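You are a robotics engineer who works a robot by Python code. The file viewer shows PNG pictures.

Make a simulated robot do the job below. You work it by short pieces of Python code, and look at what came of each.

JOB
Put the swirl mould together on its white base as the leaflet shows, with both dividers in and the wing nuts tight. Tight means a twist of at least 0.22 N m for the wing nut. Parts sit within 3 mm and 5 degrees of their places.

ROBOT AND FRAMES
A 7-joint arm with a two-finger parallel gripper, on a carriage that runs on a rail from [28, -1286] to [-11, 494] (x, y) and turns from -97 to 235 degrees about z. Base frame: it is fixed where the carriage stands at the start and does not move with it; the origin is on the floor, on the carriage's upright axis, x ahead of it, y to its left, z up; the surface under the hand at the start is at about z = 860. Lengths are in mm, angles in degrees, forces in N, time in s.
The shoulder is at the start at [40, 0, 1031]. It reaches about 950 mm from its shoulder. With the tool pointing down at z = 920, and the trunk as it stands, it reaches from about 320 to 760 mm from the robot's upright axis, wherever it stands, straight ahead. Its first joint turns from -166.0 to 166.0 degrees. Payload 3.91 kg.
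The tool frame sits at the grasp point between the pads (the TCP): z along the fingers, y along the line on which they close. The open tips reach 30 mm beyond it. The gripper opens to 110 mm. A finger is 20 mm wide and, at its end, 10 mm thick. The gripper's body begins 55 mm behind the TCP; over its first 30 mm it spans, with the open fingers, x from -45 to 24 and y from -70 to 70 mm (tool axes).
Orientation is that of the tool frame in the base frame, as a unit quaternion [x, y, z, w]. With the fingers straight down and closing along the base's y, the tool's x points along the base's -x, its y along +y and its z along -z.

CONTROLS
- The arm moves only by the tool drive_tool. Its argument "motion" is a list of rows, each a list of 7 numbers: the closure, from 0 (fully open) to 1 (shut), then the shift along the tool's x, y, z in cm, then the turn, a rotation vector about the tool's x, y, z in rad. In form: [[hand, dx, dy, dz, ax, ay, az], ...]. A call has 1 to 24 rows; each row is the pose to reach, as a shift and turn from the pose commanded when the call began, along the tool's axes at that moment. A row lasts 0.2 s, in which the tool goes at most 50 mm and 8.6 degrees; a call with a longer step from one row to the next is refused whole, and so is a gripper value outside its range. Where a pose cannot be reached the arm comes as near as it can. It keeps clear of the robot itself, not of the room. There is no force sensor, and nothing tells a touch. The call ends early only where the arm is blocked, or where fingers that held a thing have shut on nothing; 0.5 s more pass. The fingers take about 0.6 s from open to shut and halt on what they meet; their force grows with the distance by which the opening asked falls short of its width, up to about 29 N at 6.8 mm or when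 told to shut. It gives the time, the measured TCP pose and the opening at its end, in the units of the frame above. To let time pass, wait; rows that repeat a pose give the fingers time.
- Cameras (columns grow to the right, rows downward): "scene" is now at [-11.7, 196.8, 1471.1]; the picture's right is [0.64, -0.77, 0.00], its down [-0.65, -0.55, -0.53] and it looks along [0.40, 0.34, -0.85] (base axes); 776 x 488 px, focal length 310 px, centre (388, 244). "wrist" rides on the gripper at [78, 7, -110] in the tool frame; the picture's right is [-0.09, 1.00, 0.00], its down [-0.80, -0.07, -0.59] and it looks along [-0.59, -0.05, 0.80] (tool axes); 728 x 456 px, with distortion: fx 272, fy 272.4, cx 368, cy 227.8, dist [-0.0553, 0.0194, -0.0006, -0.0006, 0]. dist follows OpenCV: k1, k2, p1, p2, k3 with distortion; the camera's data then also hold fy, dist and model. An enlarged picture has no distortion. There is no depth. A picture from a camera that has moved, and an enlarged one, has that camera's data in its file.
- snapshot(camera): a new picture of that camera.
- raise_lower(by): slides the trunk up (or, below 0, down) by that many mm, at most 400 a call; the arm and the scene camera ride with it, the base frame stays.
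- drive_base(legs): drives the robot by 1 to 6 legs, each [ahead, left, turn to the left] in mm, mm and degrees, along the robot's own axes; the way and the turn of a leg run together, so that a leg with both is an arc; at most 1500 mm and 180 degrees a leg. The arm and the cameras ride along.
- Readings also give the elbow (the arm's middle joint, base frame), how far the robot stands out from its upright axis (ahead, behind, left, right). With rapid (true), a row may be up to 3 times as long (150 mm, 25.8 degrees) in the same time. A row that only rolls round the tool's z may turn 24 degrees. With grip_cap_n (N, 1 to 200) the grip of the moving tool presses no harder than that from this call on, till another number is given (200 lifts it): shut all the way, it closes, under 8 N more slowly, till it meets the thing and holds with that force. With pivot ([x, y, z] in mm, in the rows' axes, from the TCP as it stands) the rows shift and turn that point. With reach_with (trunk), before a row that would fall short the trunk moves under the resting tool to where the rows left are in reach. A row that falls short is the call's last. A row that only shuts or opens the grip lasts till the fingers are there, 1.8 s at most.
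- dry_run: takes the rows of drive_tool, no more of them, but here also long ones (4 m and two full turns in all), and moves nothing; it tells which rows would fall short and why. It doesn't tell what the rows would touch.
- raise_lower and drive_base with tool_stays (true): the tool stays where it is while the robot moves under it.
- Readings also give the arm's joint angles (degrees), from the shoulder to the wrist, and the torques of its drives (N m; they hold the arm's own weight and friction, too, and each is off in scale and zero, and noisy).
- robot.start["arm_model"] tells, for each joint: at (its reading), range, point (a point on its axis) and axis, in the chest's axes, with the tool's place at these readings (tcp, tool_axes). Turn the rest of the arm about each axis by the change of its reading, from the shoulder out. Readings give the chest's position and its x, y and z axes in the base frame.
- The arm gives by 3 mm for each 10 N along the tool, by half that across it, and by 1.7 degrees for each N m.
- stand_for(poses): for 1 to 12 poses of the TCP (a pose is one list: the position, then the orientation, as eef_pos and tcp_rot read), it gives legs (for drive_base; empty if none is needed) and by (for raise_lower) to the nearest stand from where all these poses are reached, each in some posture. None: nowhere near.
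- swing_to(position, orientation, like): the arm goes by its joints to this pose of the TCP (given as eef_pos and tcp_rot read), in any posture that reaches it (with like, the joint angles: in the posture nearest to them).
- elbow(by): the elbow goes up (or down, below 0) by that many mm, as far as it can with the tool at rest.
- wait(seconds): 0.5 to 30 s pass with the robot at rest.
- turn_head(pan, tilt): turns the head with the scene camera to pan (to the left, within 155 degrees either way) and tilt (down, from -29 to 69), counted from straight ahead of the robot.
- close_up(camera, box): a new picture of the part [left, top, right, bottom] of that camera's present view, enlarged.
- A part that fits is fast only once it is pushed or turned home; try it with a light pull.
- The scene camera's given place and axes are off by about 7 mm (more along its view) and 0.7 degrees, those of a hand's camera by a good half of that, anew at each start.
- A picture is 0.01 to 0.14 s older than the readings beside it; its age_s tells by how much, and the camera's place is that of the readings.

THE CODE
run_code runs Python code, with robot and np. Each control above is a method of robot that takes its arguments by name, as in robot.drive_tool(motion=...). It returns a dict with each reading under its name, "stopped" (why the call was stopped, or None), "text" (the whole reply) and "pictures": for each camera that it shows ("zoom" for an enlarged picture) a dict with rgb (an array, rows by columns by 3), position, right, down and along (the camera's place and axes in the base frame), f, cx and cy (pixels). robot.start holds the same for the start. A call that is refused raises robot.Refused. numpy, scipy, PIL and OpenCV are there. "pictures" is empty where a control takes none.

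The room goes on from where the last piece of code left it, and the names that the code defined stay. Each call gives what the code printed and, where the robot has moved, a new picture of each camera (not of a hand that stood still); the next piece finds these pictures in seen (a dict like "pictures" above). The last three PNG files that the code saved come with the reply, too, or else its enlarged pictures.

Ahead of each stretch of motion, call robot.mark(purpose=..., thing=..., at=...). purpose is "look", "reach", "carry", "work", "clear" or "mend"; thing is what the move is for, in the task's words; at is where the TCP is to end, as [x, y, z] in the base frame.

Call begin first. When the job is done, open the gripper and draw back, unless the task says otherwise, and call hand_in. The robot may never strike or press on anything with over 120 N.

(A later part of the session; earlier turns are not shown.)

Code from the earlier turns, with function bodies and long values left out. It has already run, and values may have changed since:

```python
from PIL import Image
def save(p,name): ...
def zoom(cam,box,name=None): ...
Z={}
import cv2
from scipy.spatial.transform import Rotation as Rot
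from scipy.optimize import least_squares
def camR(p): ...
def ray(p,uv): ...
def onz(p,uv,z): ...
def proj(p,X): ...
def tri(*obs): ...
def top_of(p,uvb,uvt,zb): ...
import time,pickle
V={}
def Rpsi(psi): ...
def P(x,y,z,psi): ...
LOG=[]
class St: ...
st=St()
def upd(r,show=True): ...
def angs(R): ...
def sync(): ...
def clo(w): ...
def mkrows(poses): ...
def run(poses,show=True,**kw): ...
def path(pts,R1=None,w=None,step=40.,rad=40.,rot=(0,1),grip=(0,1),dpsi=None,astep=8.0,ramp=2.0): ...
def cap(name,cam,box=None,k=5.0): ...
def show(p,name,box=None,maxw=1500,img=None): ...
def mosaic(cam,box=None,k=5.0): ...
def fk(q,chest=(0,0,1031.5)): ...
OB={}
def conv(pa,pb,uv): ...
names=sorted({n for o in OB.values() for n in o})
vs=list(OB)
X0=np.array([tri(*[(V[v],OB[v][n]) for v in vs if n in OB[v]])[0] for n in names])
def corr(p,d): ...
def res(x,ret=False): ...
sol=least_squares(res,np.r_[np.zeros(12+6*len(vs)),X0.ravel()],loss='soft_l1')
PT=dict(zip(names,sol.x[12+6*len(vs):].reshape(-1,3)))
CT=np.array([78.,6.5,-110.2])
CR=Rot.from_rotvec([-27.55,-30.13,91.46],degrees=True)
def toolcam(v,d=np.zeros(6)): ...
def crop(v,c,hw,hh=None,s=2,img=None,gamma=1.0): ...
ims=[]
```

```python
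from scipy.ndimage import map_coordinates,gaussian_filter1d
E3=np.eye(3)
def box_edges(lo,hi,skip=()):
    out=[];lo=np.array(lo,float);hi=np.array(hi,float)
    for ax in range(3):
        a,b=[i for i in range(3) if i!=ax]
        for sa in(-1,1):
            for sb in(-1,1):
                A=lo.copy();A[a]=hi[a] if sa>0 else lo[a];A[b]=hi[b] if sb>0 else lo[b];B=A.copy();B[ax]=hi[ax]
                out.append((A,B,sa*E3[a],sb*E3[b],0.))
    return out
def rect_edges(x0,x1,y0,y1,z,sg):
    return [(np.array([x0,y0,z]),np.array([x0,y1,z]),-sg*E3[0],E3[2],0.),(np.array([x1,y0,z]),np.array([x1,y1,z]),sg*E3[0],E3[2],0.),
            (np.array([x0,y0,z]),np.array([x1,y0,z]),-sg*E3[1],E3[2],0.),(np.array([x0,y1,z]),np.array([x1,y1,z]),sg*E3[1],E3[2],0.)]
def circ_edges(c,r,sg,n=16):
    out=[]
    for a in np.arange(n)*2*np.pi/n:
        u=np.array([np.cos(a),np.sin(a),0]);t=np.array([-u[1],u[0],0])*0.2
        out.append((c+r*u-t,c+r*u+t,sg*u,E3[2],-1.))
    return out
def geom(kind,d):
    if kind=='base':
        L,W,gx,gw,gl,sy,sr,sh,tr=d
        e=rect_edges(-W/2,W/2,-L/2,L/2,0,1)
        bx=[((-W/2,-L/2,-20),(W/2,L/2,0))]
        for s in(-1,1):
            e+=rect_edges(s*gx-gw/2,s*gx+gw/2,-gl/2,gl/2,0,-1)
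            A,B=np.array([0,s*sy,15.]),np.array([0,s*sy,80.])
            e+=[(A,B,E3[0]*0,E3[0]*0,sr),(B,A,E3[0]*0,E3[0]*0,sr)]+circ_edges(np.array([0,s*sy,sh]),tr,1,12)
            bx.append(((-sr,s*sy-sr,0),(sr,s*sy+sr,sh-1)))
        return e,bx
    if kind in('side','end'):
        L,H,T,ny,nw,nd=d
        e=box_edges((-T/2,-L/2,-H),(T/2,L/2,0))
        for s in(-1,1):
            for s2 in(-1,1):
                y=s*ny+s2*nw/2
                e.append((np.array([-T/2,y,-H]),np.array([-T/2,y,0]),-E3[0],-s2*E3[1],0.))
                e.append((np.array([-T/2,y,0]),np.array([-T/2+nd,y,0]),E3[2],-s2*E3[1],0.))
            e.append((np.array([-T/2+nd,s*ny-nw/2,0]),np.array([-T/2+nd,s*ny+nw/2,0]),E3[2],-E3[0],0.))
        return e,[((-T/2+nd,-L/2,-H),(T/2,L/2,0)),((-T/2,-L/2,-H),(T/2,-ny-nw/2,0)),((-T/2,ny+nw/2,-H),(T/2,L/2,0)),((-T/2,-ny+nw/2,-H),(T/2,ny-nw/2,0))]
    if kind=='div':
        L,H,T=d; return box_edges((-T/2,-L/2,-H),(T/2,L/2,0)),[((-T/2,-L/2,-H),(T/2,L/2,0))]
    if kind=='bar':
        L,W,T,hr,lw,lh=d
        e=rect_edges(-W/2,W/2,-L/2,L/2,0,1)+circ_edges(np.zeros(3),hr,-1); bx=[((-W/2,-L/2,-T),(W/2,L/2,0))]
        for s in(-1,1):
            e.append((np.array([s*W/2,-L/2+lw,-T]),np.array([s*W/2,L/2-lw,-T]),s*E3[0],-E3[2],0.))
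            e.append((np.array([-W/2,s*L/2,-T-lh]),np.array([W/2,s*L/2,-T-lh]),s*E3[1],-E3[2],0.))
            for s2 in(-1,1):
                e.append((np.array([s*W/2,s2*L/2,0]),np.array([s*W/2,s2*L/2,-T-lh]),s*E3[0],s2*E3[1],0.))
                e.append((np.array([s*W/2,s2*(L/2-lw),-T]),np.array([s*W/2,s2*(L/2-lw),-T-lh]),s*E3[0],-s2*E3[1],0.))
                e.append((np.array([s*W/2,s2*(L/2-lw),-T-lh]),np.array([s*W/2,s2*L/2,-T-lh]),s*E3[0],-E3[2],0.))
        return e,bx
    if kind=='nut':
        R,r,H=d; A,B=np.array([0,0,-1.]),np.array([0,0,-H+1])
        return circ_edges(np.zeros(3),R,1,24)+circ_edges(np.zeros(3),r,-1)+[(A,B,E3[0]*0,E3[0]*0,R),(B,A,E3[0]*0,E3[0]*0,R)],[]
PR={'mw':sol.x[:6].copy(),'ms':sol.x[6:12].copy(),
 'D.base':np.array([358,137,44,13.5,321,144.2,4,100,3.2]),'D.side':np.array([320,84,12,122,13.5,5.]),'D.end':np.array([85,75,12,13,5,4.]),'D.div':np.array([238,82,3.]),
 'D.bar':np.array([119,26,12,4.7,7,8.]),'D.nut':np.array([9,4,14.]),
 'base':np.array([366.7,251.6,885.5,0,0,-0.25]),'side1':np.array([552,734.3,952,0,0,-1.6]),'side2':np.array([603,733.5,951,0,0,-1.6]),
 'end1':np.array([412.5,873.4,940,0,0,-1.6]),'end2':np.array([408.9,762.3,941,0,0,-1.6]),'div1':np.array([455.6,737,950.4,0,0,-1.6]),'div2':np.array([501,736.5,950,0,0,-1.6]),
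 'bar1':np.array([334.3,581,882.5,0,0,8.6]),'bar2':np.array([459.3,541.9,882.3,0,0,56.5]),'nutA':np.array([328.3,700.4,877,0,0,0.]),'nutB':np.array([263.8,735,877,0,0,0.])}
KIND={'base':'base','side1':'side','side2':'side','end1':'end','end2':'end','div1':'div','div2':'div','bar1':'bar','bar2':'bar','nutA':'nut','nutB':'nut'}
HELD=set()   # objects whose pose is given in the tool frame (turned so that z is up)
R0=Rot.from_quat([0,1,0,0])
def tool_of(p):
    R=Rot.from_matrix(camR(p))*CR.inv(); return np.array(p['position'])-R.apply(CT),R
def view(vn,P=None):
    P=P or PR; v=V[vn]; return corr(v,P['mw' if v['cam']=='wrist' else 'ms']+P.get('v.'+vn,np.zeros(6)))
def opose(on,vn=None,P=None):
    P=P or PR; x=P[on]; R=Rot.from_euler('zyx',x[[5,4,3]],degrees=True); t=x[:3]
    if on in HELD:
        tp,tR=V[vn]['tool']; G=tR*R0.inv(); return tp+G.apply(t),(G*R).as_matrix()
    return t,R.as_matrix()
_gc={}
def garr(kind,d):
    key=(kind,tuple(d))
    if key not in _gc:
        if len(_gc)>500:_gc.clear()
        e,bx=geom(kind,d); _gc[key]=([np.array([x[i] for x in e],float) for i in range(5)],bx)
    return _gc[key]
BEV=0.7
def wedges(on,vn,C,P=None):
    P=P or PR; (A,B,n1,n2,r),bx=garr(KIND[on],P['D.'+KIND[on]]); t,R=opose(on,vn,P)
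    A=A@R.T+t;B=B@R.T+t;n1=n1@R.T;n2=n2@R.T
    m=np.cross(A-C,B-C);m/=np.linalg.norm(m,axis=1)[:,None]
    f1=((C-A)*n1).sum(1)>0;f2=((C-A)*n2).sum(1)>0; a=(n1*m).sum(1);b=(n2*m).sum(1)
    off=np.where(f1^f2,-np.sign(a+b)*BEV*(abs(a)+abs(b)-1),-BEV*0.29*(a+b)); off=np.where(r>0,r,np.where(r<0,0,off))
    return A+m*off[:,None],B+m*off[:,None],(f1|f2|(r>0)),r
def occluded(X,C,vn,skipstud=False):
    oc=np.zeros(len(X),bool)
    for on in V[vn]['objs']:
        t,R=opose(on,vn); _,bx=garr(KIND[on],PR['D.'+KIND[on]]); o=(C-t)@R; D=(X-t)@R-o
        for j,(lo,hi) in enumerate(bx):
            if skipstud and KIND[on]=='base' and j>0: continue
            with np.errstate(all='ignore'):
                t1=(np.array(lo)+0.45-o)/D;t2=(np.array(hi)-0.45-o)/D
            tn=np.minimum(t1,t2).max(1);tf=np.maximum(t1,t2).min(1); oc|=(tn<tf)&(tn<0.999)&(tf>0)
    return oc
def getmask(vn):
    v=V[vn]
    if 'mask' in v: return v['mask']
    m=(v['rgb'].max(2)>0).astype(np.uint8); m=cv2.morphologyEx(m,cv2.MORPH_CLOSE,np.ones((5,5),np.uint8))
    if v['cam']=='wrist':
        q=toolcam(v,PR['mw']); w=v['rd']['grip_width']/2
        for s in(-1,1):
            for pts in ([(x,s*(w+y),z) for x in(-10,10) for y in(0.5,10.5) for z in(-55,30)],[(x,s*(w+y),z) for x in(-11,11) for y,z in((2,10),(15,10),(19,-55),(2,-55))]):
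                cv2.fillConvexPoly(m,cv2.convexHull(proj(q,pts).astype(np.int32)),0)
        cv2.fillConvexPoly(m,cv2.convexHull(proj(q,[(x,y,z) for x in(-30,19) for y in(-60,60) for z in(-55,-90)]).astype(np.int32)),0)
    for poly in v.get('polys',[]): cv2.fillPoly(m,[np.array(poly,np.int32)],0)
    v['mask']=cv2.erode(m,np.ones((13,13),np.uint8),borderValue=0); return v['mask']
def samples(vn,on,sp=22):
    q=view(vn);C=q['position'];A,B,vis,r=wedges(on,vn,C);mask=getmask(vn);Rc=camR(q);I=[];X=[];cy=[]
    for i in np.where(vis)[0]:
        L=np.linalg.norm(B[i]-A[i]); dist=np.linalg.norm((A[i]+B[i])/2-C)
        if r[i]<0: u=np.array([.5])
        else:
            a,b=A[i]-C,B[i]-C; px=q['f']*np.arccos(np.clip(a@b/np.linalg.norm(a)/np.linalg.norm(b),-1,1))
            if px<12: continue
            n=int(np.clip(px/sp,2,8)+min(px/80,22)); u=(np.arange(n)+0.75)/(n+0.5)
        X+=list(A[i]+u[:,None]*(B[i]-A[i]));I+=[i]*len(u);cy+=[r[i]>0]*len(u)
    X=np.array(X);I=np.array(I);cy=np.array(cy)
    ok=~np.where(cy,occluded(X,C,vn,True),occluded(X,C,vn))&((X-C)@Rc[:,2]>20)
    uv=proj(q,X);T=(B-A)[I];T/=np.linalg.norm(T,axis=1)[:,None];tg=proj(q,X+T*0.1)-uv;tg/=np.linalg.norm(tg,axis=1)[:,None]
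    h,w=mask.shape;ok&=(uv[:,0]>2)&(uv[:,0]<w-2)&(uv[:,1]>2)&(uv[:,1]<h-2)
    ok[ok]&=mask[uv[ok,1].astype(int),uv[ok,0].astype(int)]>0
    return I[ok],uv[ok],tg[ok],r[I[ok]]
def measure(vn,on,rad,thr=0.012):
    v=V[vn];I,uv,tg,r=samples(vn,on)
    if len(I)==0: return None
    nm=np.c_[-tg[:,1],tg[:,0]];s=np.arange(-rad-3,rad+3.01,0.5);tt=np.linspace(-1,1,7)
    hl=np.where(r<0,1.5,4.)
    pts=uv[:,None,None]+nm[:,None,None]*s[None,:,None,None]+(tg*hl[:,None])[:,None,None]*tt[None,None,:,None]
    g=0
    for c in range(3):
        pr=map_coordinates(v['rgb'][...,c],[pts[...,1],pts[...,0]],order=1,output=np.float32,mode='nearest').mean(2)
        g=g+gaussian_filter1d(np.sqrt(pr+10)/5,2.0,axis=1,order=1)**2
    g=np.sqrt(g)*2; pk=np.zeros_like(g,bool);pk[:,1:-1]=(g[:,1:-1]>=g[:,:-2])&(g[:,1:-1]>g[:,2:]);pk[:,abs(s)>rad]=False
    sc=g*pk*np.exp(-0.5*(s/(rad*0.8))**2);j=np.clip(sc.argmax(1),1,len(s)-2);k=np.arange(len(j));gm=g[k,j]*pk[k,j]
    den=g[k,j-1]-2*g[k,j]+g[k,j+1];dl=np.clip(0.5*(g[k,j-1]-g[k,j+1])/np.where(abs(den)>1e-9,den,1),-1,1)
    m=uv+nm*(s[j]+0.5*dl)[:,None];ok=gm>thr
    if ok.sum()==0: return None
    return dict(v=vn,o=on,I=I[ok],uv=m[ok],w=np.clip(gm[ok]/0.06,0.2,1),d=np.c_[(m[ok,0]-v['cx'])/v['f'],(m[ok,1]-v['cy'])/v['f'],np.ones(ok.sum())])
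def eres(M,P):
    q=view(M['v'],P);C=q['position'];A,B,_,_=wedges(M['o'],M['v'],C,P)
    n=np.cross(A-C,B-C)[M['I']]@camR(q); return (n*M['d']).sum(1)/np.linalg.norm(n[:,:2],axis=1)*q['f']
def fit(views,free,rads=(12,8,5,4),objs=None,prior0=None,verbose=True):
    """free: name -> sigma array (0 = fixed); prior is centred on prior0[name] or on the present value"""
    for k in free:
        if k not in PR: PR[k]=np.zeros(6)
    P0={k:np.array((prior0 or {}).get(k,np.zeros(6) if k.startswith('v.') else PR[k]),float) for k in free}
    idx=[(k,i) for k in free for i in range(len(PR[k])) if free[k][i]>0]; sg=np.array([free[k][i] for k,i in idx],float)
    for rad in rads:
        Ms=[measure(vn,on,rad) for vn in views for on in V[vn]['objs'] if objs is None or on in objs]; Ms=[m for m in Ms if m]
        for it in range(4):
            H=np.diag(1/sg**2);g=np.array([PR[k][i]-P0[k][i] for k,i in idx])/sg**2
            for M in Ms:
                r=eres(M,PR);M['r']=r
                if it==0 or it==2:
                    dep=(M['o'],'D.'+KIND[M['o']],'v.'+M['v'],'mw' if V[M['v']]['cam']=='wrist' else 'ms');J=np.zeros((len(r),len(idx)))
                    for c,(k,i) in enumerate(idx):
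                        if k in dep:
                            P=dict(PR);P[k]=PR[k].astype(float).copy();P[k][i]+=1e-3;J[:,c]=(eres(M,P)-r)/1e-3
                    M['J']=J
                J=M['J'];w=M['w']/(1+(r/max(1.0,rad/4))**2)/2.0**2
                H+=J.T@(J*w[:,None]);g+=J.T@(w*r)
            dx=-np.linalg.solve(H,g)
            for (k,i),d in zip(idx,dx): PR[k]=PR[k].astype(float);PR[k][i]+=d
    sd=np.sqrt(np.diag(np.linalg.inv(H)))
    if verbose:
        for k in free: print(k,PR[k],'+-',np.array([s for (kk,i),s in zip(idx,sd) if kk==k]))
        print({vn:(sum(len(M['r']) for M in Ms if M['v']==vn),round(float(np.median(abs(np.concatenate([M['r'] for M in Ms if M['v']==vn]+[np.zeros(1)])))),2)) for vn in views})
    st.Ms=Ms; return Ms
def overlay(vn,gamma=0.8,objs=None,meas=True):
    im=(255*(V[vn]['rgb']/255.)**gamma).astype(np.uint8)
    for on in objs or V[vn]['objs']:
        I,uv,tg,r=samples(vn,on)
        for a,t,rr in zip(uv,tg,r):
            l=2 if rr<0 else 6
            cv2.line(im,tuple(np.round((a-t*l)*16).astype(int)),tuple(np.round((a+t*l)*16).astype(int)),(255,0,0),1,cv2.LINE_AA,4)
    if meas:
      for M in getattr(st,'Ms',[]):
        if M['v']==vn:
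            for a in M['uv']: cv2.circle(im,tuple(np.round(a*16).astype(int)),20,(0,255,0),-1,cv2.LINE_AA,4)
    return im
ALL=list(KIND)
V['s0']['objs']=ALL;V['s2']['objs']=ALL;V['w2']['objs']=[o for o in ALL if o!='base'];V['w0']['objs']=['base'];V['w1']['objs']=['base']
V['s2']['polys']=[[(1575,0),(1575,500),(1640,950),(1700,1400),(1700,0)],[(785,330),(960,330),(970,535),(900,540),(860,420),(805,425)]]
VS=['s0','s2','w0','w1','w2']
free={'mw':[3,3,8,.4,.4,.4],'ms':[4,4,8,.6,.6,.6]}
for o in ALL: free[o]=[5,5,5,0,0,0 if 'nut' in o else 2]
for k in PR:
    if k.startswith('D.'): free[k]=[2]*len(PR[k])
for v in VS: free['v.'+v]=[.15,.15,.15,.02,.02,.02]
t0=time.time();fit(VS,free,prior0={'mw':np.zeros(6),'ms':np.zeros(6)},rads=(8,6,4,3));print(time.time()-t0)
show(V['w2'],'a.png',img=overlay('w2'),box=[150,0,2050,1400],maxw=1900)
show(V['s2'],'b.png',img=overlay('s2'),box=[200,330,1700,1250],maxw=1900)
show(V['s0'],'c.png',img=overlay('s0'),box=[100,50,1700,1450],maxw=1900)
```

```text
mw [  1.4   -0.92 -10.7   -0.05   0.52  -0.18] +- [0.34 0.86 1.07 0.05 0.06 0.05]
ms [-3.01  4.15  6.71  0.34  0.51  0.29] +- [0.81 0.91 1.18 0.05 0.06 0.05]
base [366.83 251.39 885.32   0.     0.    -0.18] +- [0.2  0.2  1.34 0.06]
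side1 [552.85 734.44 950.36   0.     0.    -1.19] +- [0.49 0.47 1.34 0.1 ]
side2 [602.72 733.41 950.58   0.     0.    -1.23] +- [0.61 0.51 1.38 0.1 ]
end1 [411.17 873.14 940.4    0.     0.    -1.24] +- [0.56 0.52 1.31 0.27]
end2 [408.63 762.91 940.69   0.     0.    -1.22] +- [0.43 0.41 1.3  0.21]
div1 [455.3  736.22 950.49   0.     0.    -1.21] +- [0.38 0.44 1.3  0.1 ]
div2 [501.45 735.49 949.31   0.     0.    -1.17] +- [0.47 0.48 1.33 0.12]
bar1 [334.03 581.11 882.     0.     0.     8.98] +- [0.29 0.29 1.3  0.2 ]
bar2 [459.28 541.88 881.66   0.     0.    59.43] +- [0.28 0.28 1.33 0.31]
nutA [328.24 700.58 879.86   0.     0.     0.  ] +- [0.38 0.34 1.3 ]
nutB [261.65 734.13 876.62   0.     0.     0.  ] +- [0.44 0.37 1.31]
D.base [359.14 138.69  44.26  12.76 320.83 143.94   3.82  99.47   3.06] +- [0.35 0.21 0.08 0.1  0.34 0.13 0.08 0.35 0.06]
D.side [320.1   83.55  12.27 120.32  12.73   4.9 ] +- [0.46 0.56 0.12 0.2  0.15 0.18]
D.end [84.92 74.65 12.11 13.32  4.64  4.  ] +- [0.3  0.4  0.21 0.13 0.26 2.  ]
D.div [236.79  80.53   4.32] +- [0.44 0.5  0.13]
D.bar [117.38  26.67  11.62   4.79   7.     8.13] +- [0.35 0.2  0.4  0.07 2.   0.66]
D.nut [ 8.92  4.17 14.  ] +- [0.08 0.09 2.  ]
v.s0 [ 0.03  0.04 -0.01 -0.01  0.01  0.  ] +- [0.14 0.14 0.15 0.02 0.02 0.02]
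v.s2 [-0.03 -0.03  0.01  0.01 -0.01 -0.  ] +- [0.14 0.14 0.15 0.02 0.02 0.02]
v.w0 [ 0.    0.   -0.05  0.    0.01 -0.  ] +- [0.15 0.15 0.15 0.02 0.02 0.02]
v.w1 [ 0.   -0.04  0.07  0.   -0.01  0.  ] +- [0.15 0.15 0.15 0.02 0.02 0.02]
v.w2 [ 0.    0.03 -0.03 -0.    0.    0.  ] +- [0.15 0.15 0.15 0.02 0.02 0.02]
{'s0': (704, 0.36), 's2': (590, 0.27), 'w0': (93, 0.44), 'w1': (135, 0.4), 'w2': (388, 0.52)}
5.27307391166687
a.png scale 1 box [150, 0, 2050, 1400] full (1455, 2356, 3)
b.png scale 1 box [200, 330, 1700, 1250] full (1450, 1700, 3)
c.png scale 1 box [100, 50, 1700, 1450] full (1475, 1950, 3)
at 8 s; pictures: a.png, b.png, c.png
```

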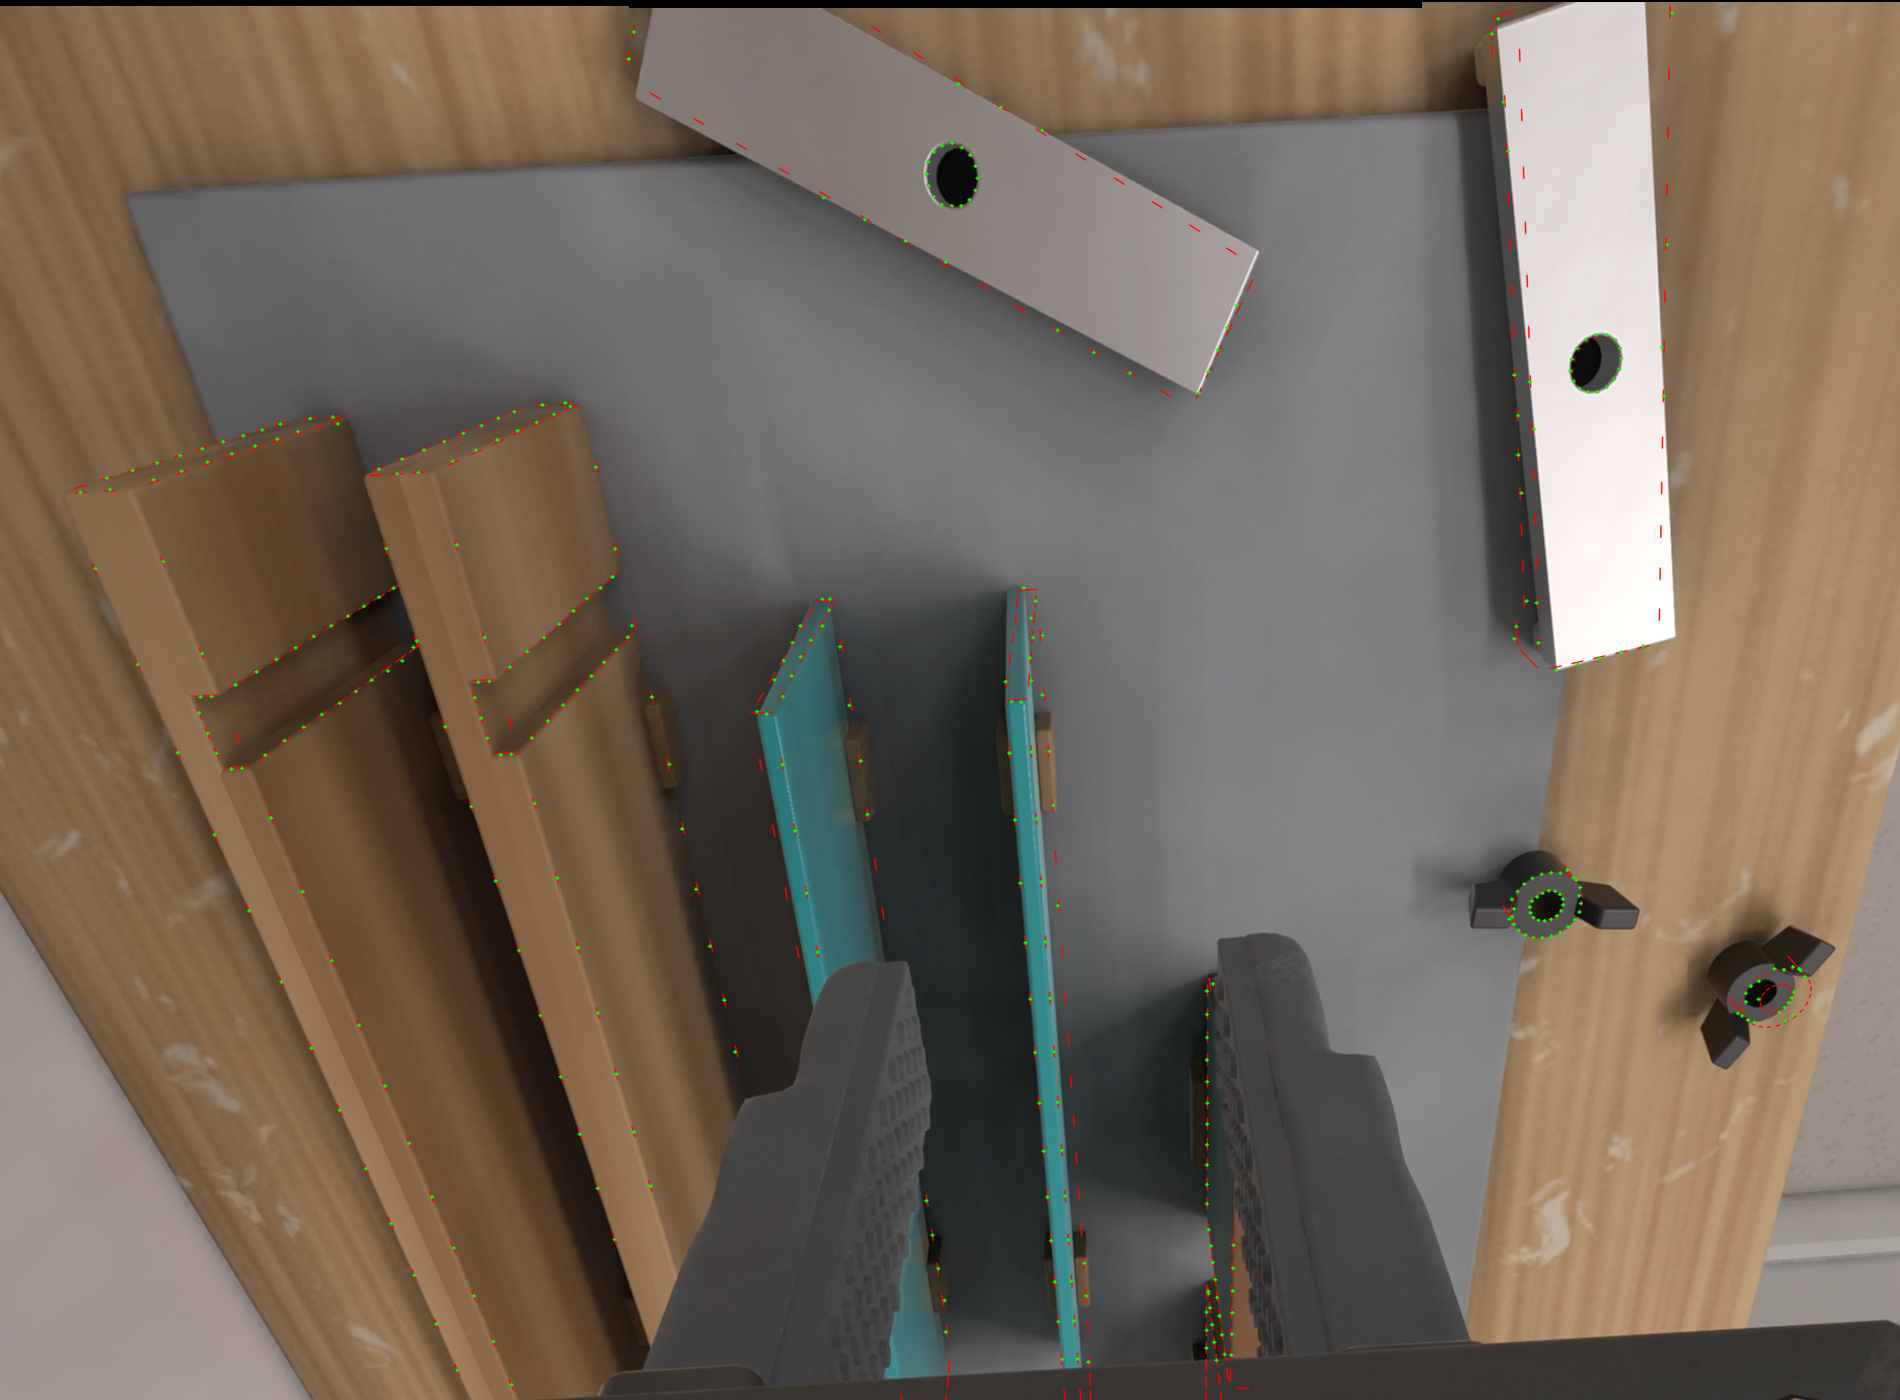

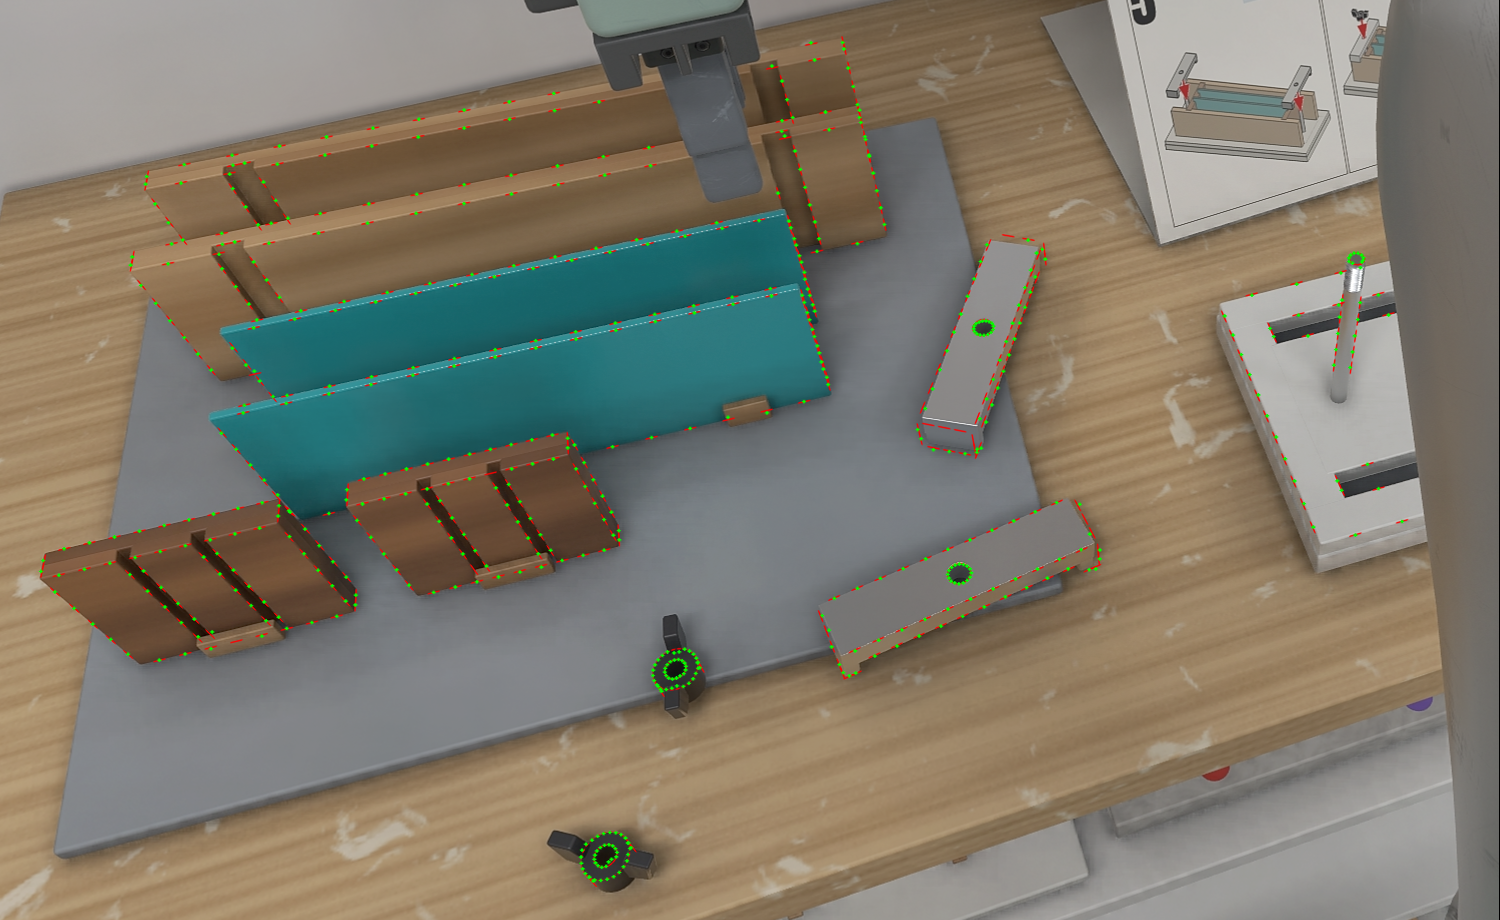

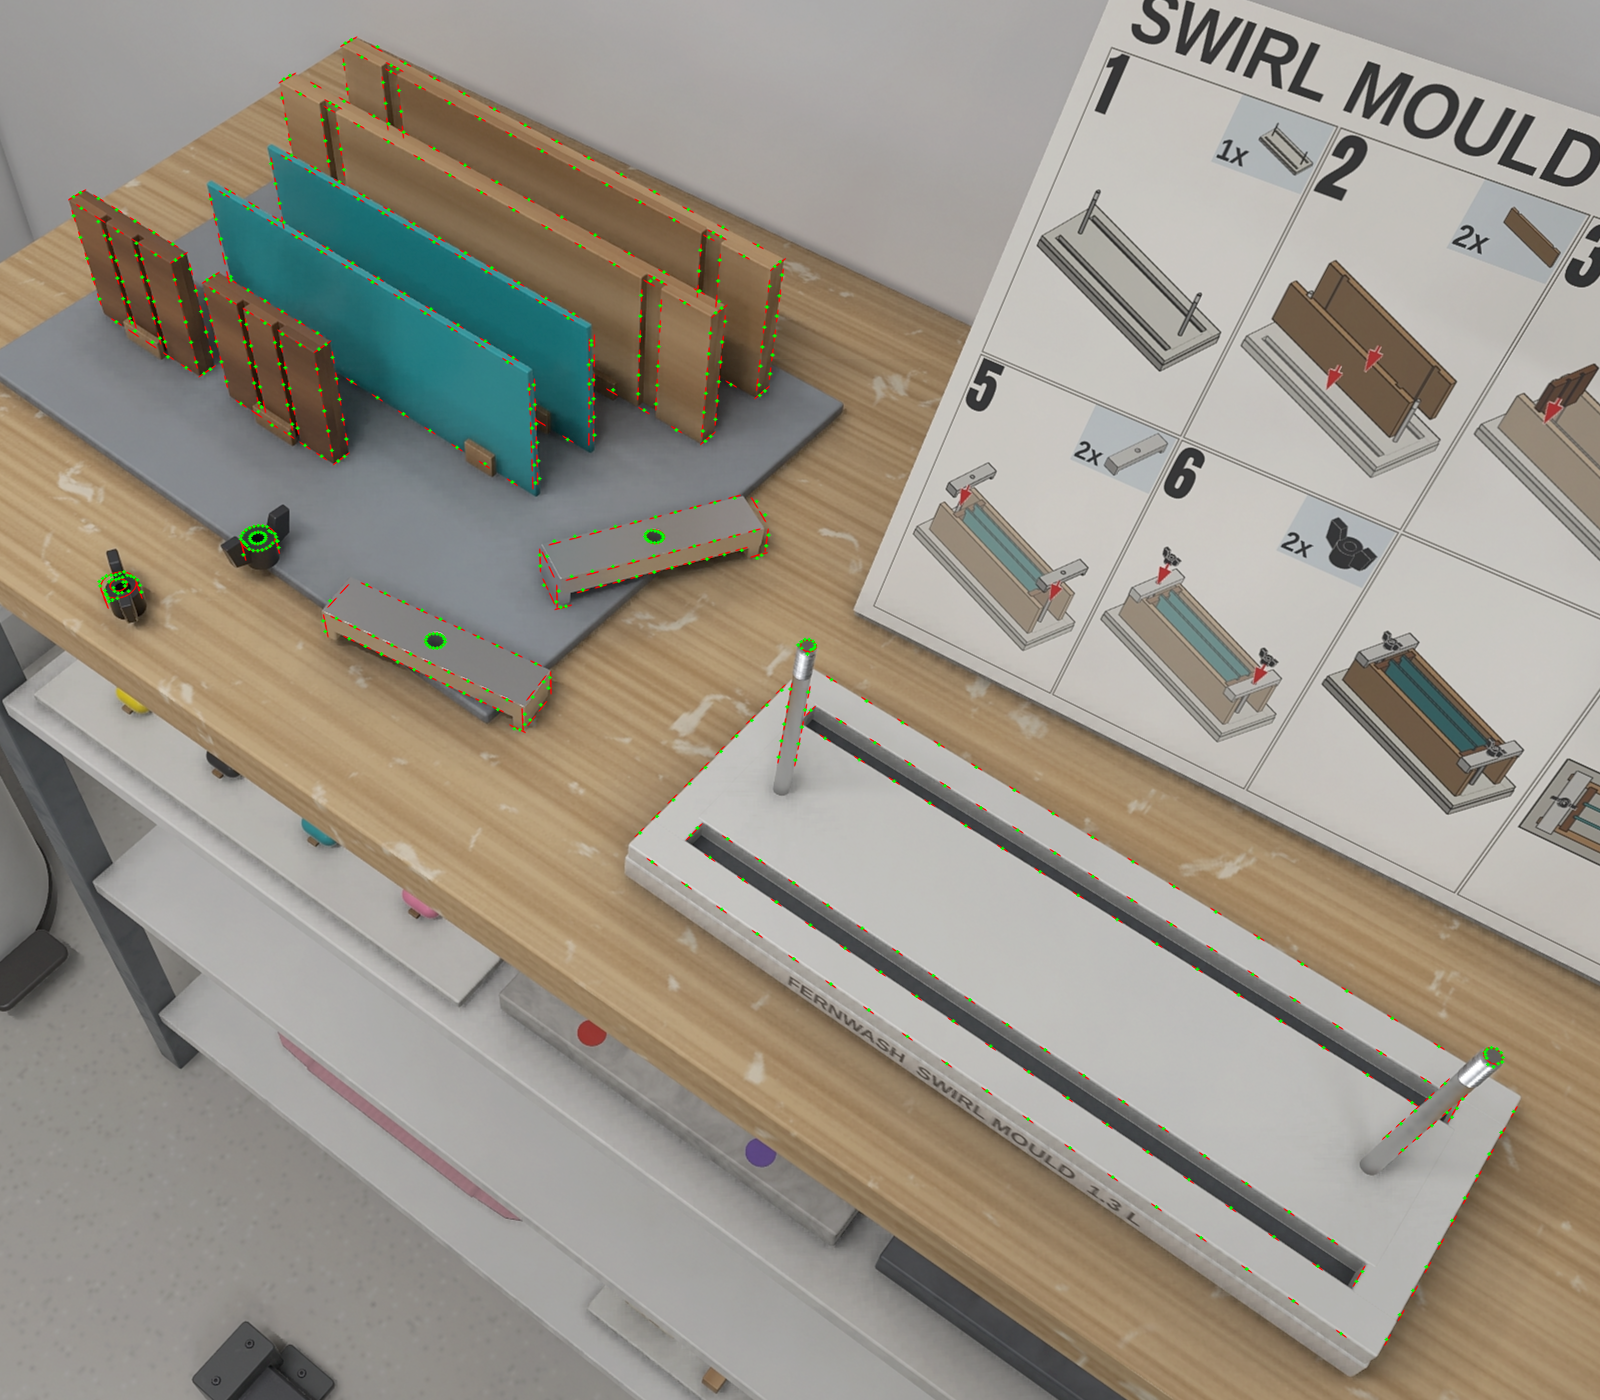

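```python
PR['bar1'][5]=11.5;PR['bar2'][5]=57.3;PR['nutB'][:3]=[263.8,735.1,873.5];PR['D.bar'][0]=118;PR['D.bar'][1]=26
PR['div1'][4]=-1.2;PR['div2'][4]=-1.2;PR['div2'][0]-=0.8;PR['div2'][2]+=1
for o in('div1','div2','end1','end2','side1','side2'): free[o]=[5,5,5,0,1,2]
for o in('bar1','bar2'): free[o]=[5,5,5,2,2,2]
fit(VS,free,prior0={'mw':np.zeros(6),'ms':np.zeros(6)},rads=(10,8,6,4,3))
show(V['w2'],'a.png',img=overlay('w2'),box=[150,0,2050,1400],maxw=1900)
for k in('w0','w1','w2'):
    tp,tR=tool_of(V[k]);print(k,tp,angs(tR),V[k]['tp'],angs(V[k]['tR']))
```

```text
mw [  1.95  -0.96 -10.48  -0.03   0.4   -0.18] +- [0.36 0.86 1.06 0.05 0.07 0.06]
ms [-2.84  4.85  7.62  0.4   0.5   0.33] +- [0.78 0.91 1.18 0.05 0.06 0.05]
base [366.96 251.5  884.83   0.     0.    -0.25] +- [0.19 0.2  1.34 0.06]
side1 [552.68 734.16 950.73   0.    -0.55  -1.24] +- [0.49 0.47 1.34 0.21 0.09]
side2 [602.61 733.06 950.84   0.    -0.5   -1.28] +- [0.6  0.51 1.37 0.38 0.09]
end1 [411.28 872.67 940.63   0.    -0.25  -1.26] +- [0.61 0.53 1.34 0.29 0.27]
end2 [408.65 762.54 940.92   0.    -0.3   -1.26] +- [0.44 0.41 1.3  0.18 0.2 ]
div1 [455.35 736.36 950.59   0.    -2.16  -1.27] +- [0.38 0.42 1.3  0.12 0.08]
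div2 [500.4  735.4  950.63   0.    -2.06  -1.28] +- [0.45 0.45 1.33 0.19 0.1 ]
bar1 [334.43 580.97 881.73   4.01   0.59  11.56] +- [0.28 0.27 1.29 0.28 0.52 0.12]
bar2 [459.16 541.79 881.84   1.74   3.33  61.87] +- [0.27 0.27 1.31 0.88 0.54 0.15]
nutA [328.57 700.38 879.88   0.     0.     0.  ] +- [0.38 0.34 1.29]
nutB [264.15 735.   871.75   0.     0.     0.  ] +- [0.43 0.35 1.29]
D.base [359.83 138.67  44.24  12.73 320.82 143.94   3.81  99.7    3.06] +- [0.33 0.22 0.08 0.1  0.33 0.13 0.07 0.32 0.06]
D.side [319.86  84.34  12.22 120.15  12.73   4.9 ] +- [0.44 0.64 0.12 0.19 0.14 0.17]
D.end [84.82 74.78 12.07 13.29  4.62  4.  ] +- [0.3  0.44 0.2  0.13 0.26 2.  ]
D.div [236.71  84.03   4.15] +- [0.39 0.56 0.11]
D.bar [115.53  26.23  11.96   4.82   7.     6.59] +- [0.21 0.1  0.32 0.07 2.   0.51]
D.nut [ 8.96  4.16 14.  ] +- [0.07 0.08 2.  ]
v.s0 [ 0.05  0.03 -0.02 -0.01  0.01 -0.  ] +- [0.14 0.14 0.15 0.02 0.02 0.02]
v.s2 [-0.06 -0.03  0.02  0.01 -0.01  0.  ] +- [0.14 0.14 0.15 0.02 0.02 0.02]
v.w0 [-0.02 -0.01 -0.05  0.    0.01 -0.  ] +- [0.15 0.15 0.15 0.02 0.02 0.02]
v.w1 [ 0.   -0.03  0.09 -0.   -0.01  0.  ] +- [0.15 0.15 0.15 0.02 0.02 0.02]
v.w2 [ 0.02  0.04 -0.04 -0.    0.    0.  ] +- [0.15 0.15 0.15 0.02 0.02 0.02]
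{'s0': (709, 0.27), 's2': (599, 0.21), 'w0': (91, 0.28), 'w1': (136, 0.33), 'w2': (471, 0.26)}
a.png scale 1 box [150, 0, 2050, 1400] full (1455, 2356, 3)
w0 [ 459.33   75.49 1147.44] [-0.13 -0.02 -0.05] [ 458.8   75.7 1147.3] [-0.   -0.11  0.  ]
w1 [ 456.12  163.97 1081.95] [ 0.08  0.57 90.21] [ 456.4  164.1 1080.3] [-0.    0.49 90.16]
w2 [ 443.72  628.51 1080.07] [ 0.08  0.42 90.56] [ 443.2  628.8 1081.9] [ 0.08  0.41 90.57]
at 8 s; pictures: a.png
```

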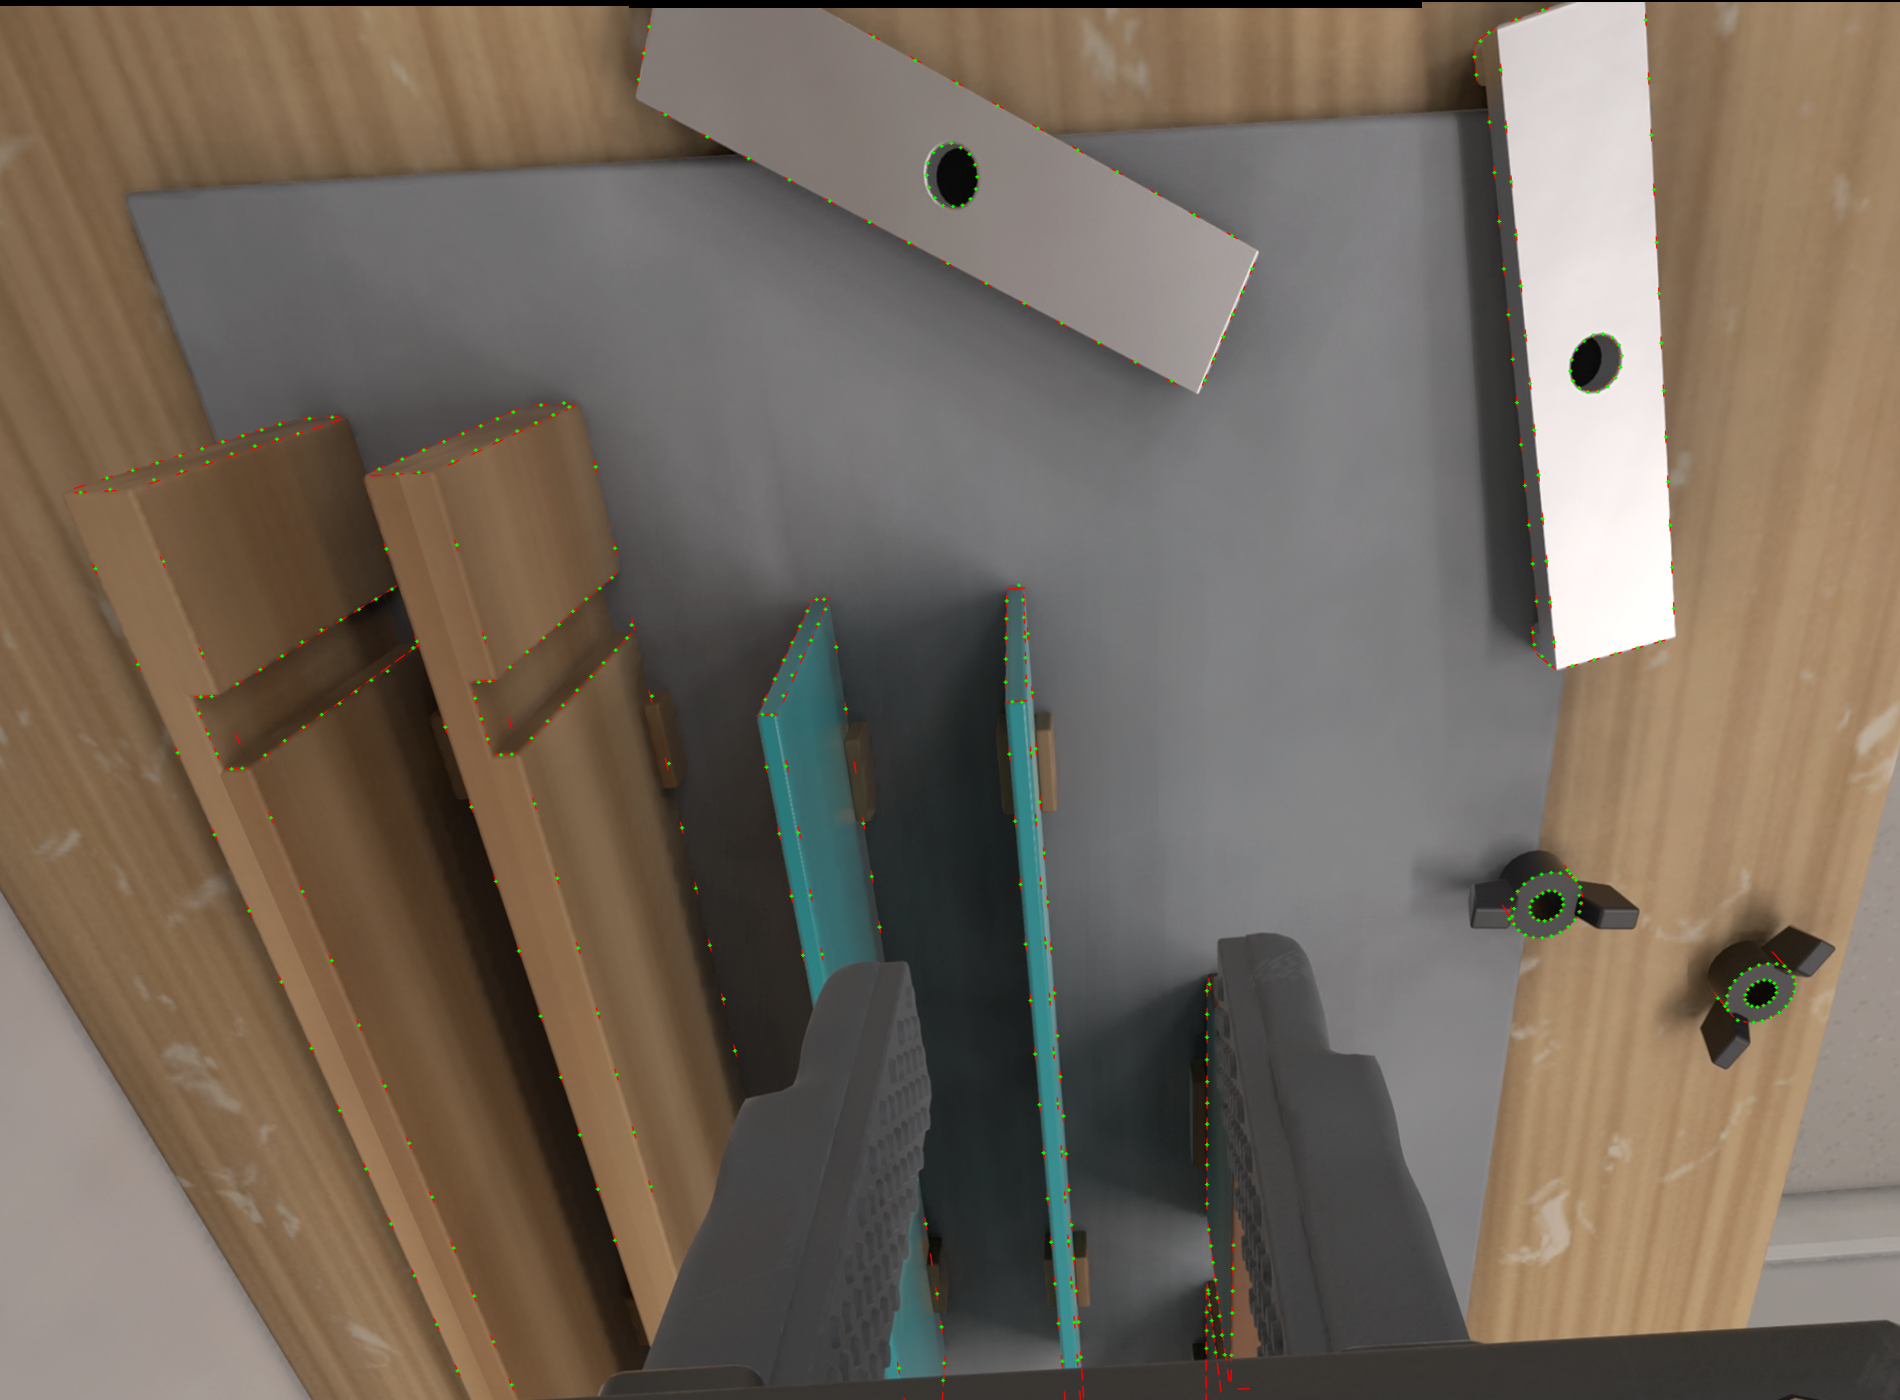

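```python
st.cp=np.array([442.0,630.3,1081.]); st.cR=Rpsi(90.46)
TP=[]
def upd(r,show=True):
    st.r=r; st.rp=np.array(r['eef_pos'],float); st.rR=Rot.from_quat(r['tcp_rot']); st.w=r['grip_width']
    pic=r['pictures'].get('wrist') or robot.snapshot(camera='wrist')['pictures']['wrist']
    st.p,st.R=tool_of(pic)
    LOG.append({k:v for k,v in r.items() if k not in('pictures','text')}); LOG[-1].update(cmd=(st.cp.copy(),st.cR),tool=(st.p.copy(),st.R))
    if show:
        print('t',r['t'],'stopped',r['stopped'],'tool',st.p,angs(st.R),'w',st.w,'| read',st.rp,angs(st.rR),'| err',st.p-st.cp,(st.R*st.cR.inv()).as_rotvec(degrees=True))
        print('   q',r['joint angles'],'tau',r['joint torques'],'chest',r['chest position'])
def cap(name,cam,box=None,k=5.0,objs=None,polys=None):
    p=mosaic(cam,box,k); p.update(tool=(st.p.copy(),st.R),rd=LOG[-1],objs=objs or [],polys=polys or []); V[name]=p; return p
ps=path([(553,734,1035),(553,734,995)],Rpsi(88.75),w=32,rad=35)
print(robot.dry_run(motion=mkrows(ps+[((553,734,940),Rpsi(88.75),.7),((553,734,1090),Rpsi(88.75),1),((411,251,1090),Rpsi(89.75),1),((411,251,950),Rpsi(89.75),1)]))['text'])
robot.mark(purpose='reach',thing='first long side',at=[553,734,940])
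run(ps)
cap('w3','wrist',[170,0,580,275],objs=['side1','side2','div1','div2','end1','end2'])
fit(['w3'],{'v.w3':[1,1,1,.2,.2,.2]},rads=(12,8,5,3))
show(V['w3'],'a.png',img=overlay('w3'))
```

```text
every row is in reach
t 9.6 stopped None tool [553.15 733.27 997.31] [-0.02  0.45 88.6 ] w 33.1 | read [553.8 733.  994.9] [-0.16  0.49 88.7 ] | err [ 0.15 -0.73  2.31] [-0.02  0.45 -0.15]
   q [-17.6, 36.0, 14.5, 79.8, -9.1, 65.7, -55.0] tau [0.08, -20.33, 2.15, -6.73, 0.0, -0.05, -0.1] chest [-11.1, 460.6, 1032.8]
v.w3 [-0.23 -0.46  0.26  0.14 -0.28  0.07] +- [0.27 0.42 0.22 0.11 0.06 0.05]
{'w3': (160, 1.33)}
a.png scale 0.6967 box None full (1427, 2153, 3)
at 10 s; pictures: scene, wrist, a.png
```

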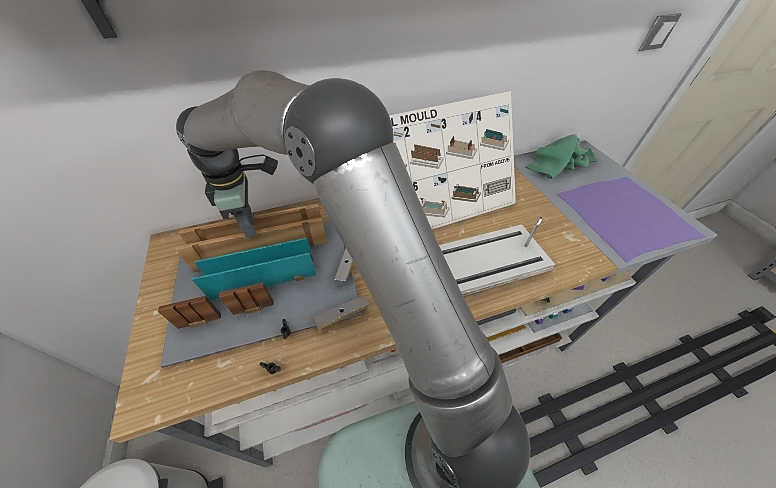

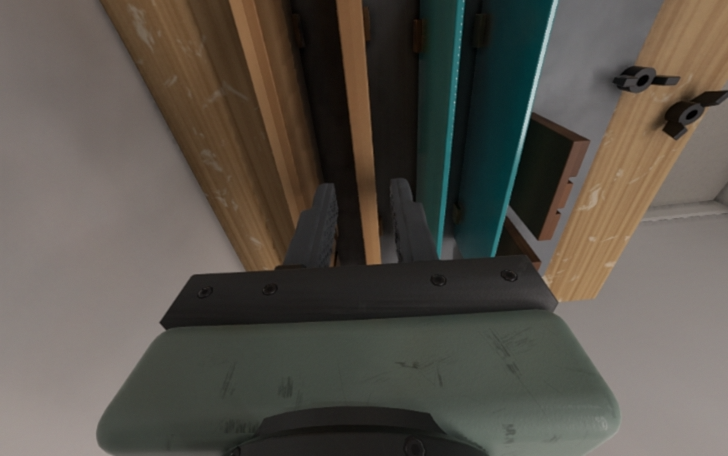

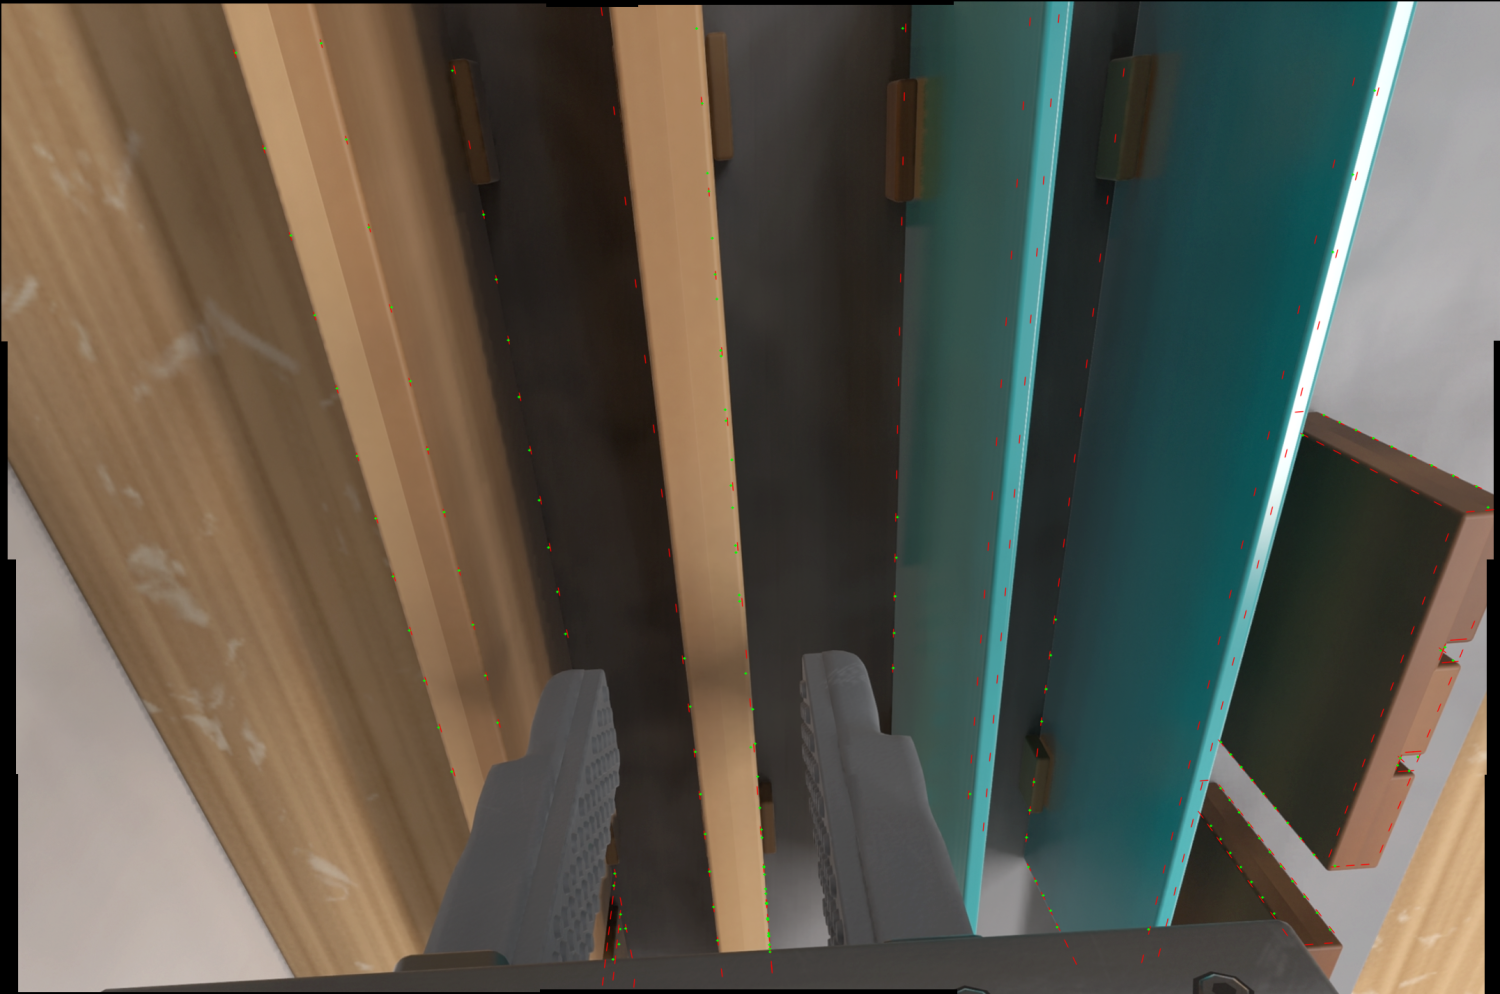

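```python
cap('w3','wrist',[100,0,728,275],objs=['side1','side2','div1','div2','end1','end2','nutA','nutB'])
print(V['w3']['position'],seen['wrist']['position'])
PR['v.w3']=np.zeros(6)
fit(['w3'],{'v.w3':[3,3,3,.5,.5,.5]},rads=(30,25,20,12,8,5,3))
def truetool(vn):
    q=view(vn); m=toolcam(V[vn],PR['mw']); R=Rot.from_matrix(camR(q)@camR(m).T); return q['position']-R.apply(m['position']),R
tp,tR=truetool('w3');print(tp,angs(tR))
p,R=fk(st.r['joint angles'],(0,0,0));Rc=Rot.from_matrix(np.array(st.r['chest axes']).T);print('fk',Rc.apply(p)+st.r['chest position'],angs(Rc*R))
show(V['w3'],'a.png',img=overlay('w3'),maxw=1900)
```

```text
[ 545.6  655.5 1107.6] [ 545.6  655.5 1107.6]
v.w3 [-2.05 -1.01  2.89  0.13  0.17 -0.08] +- [0.07 0.26 0.14 0.06 0.02 0.02]
{'w3': (332, 0.58)}
[554.8  733.73 994.18] [-0.14  0.55 88.77]
fk [553.4  733.76 997.6 ] [-0.02  0.39 88.69]
a.png scale 0.5816 box None full (1431, 3267, 3)
at 10 s; pictures: a.png
```

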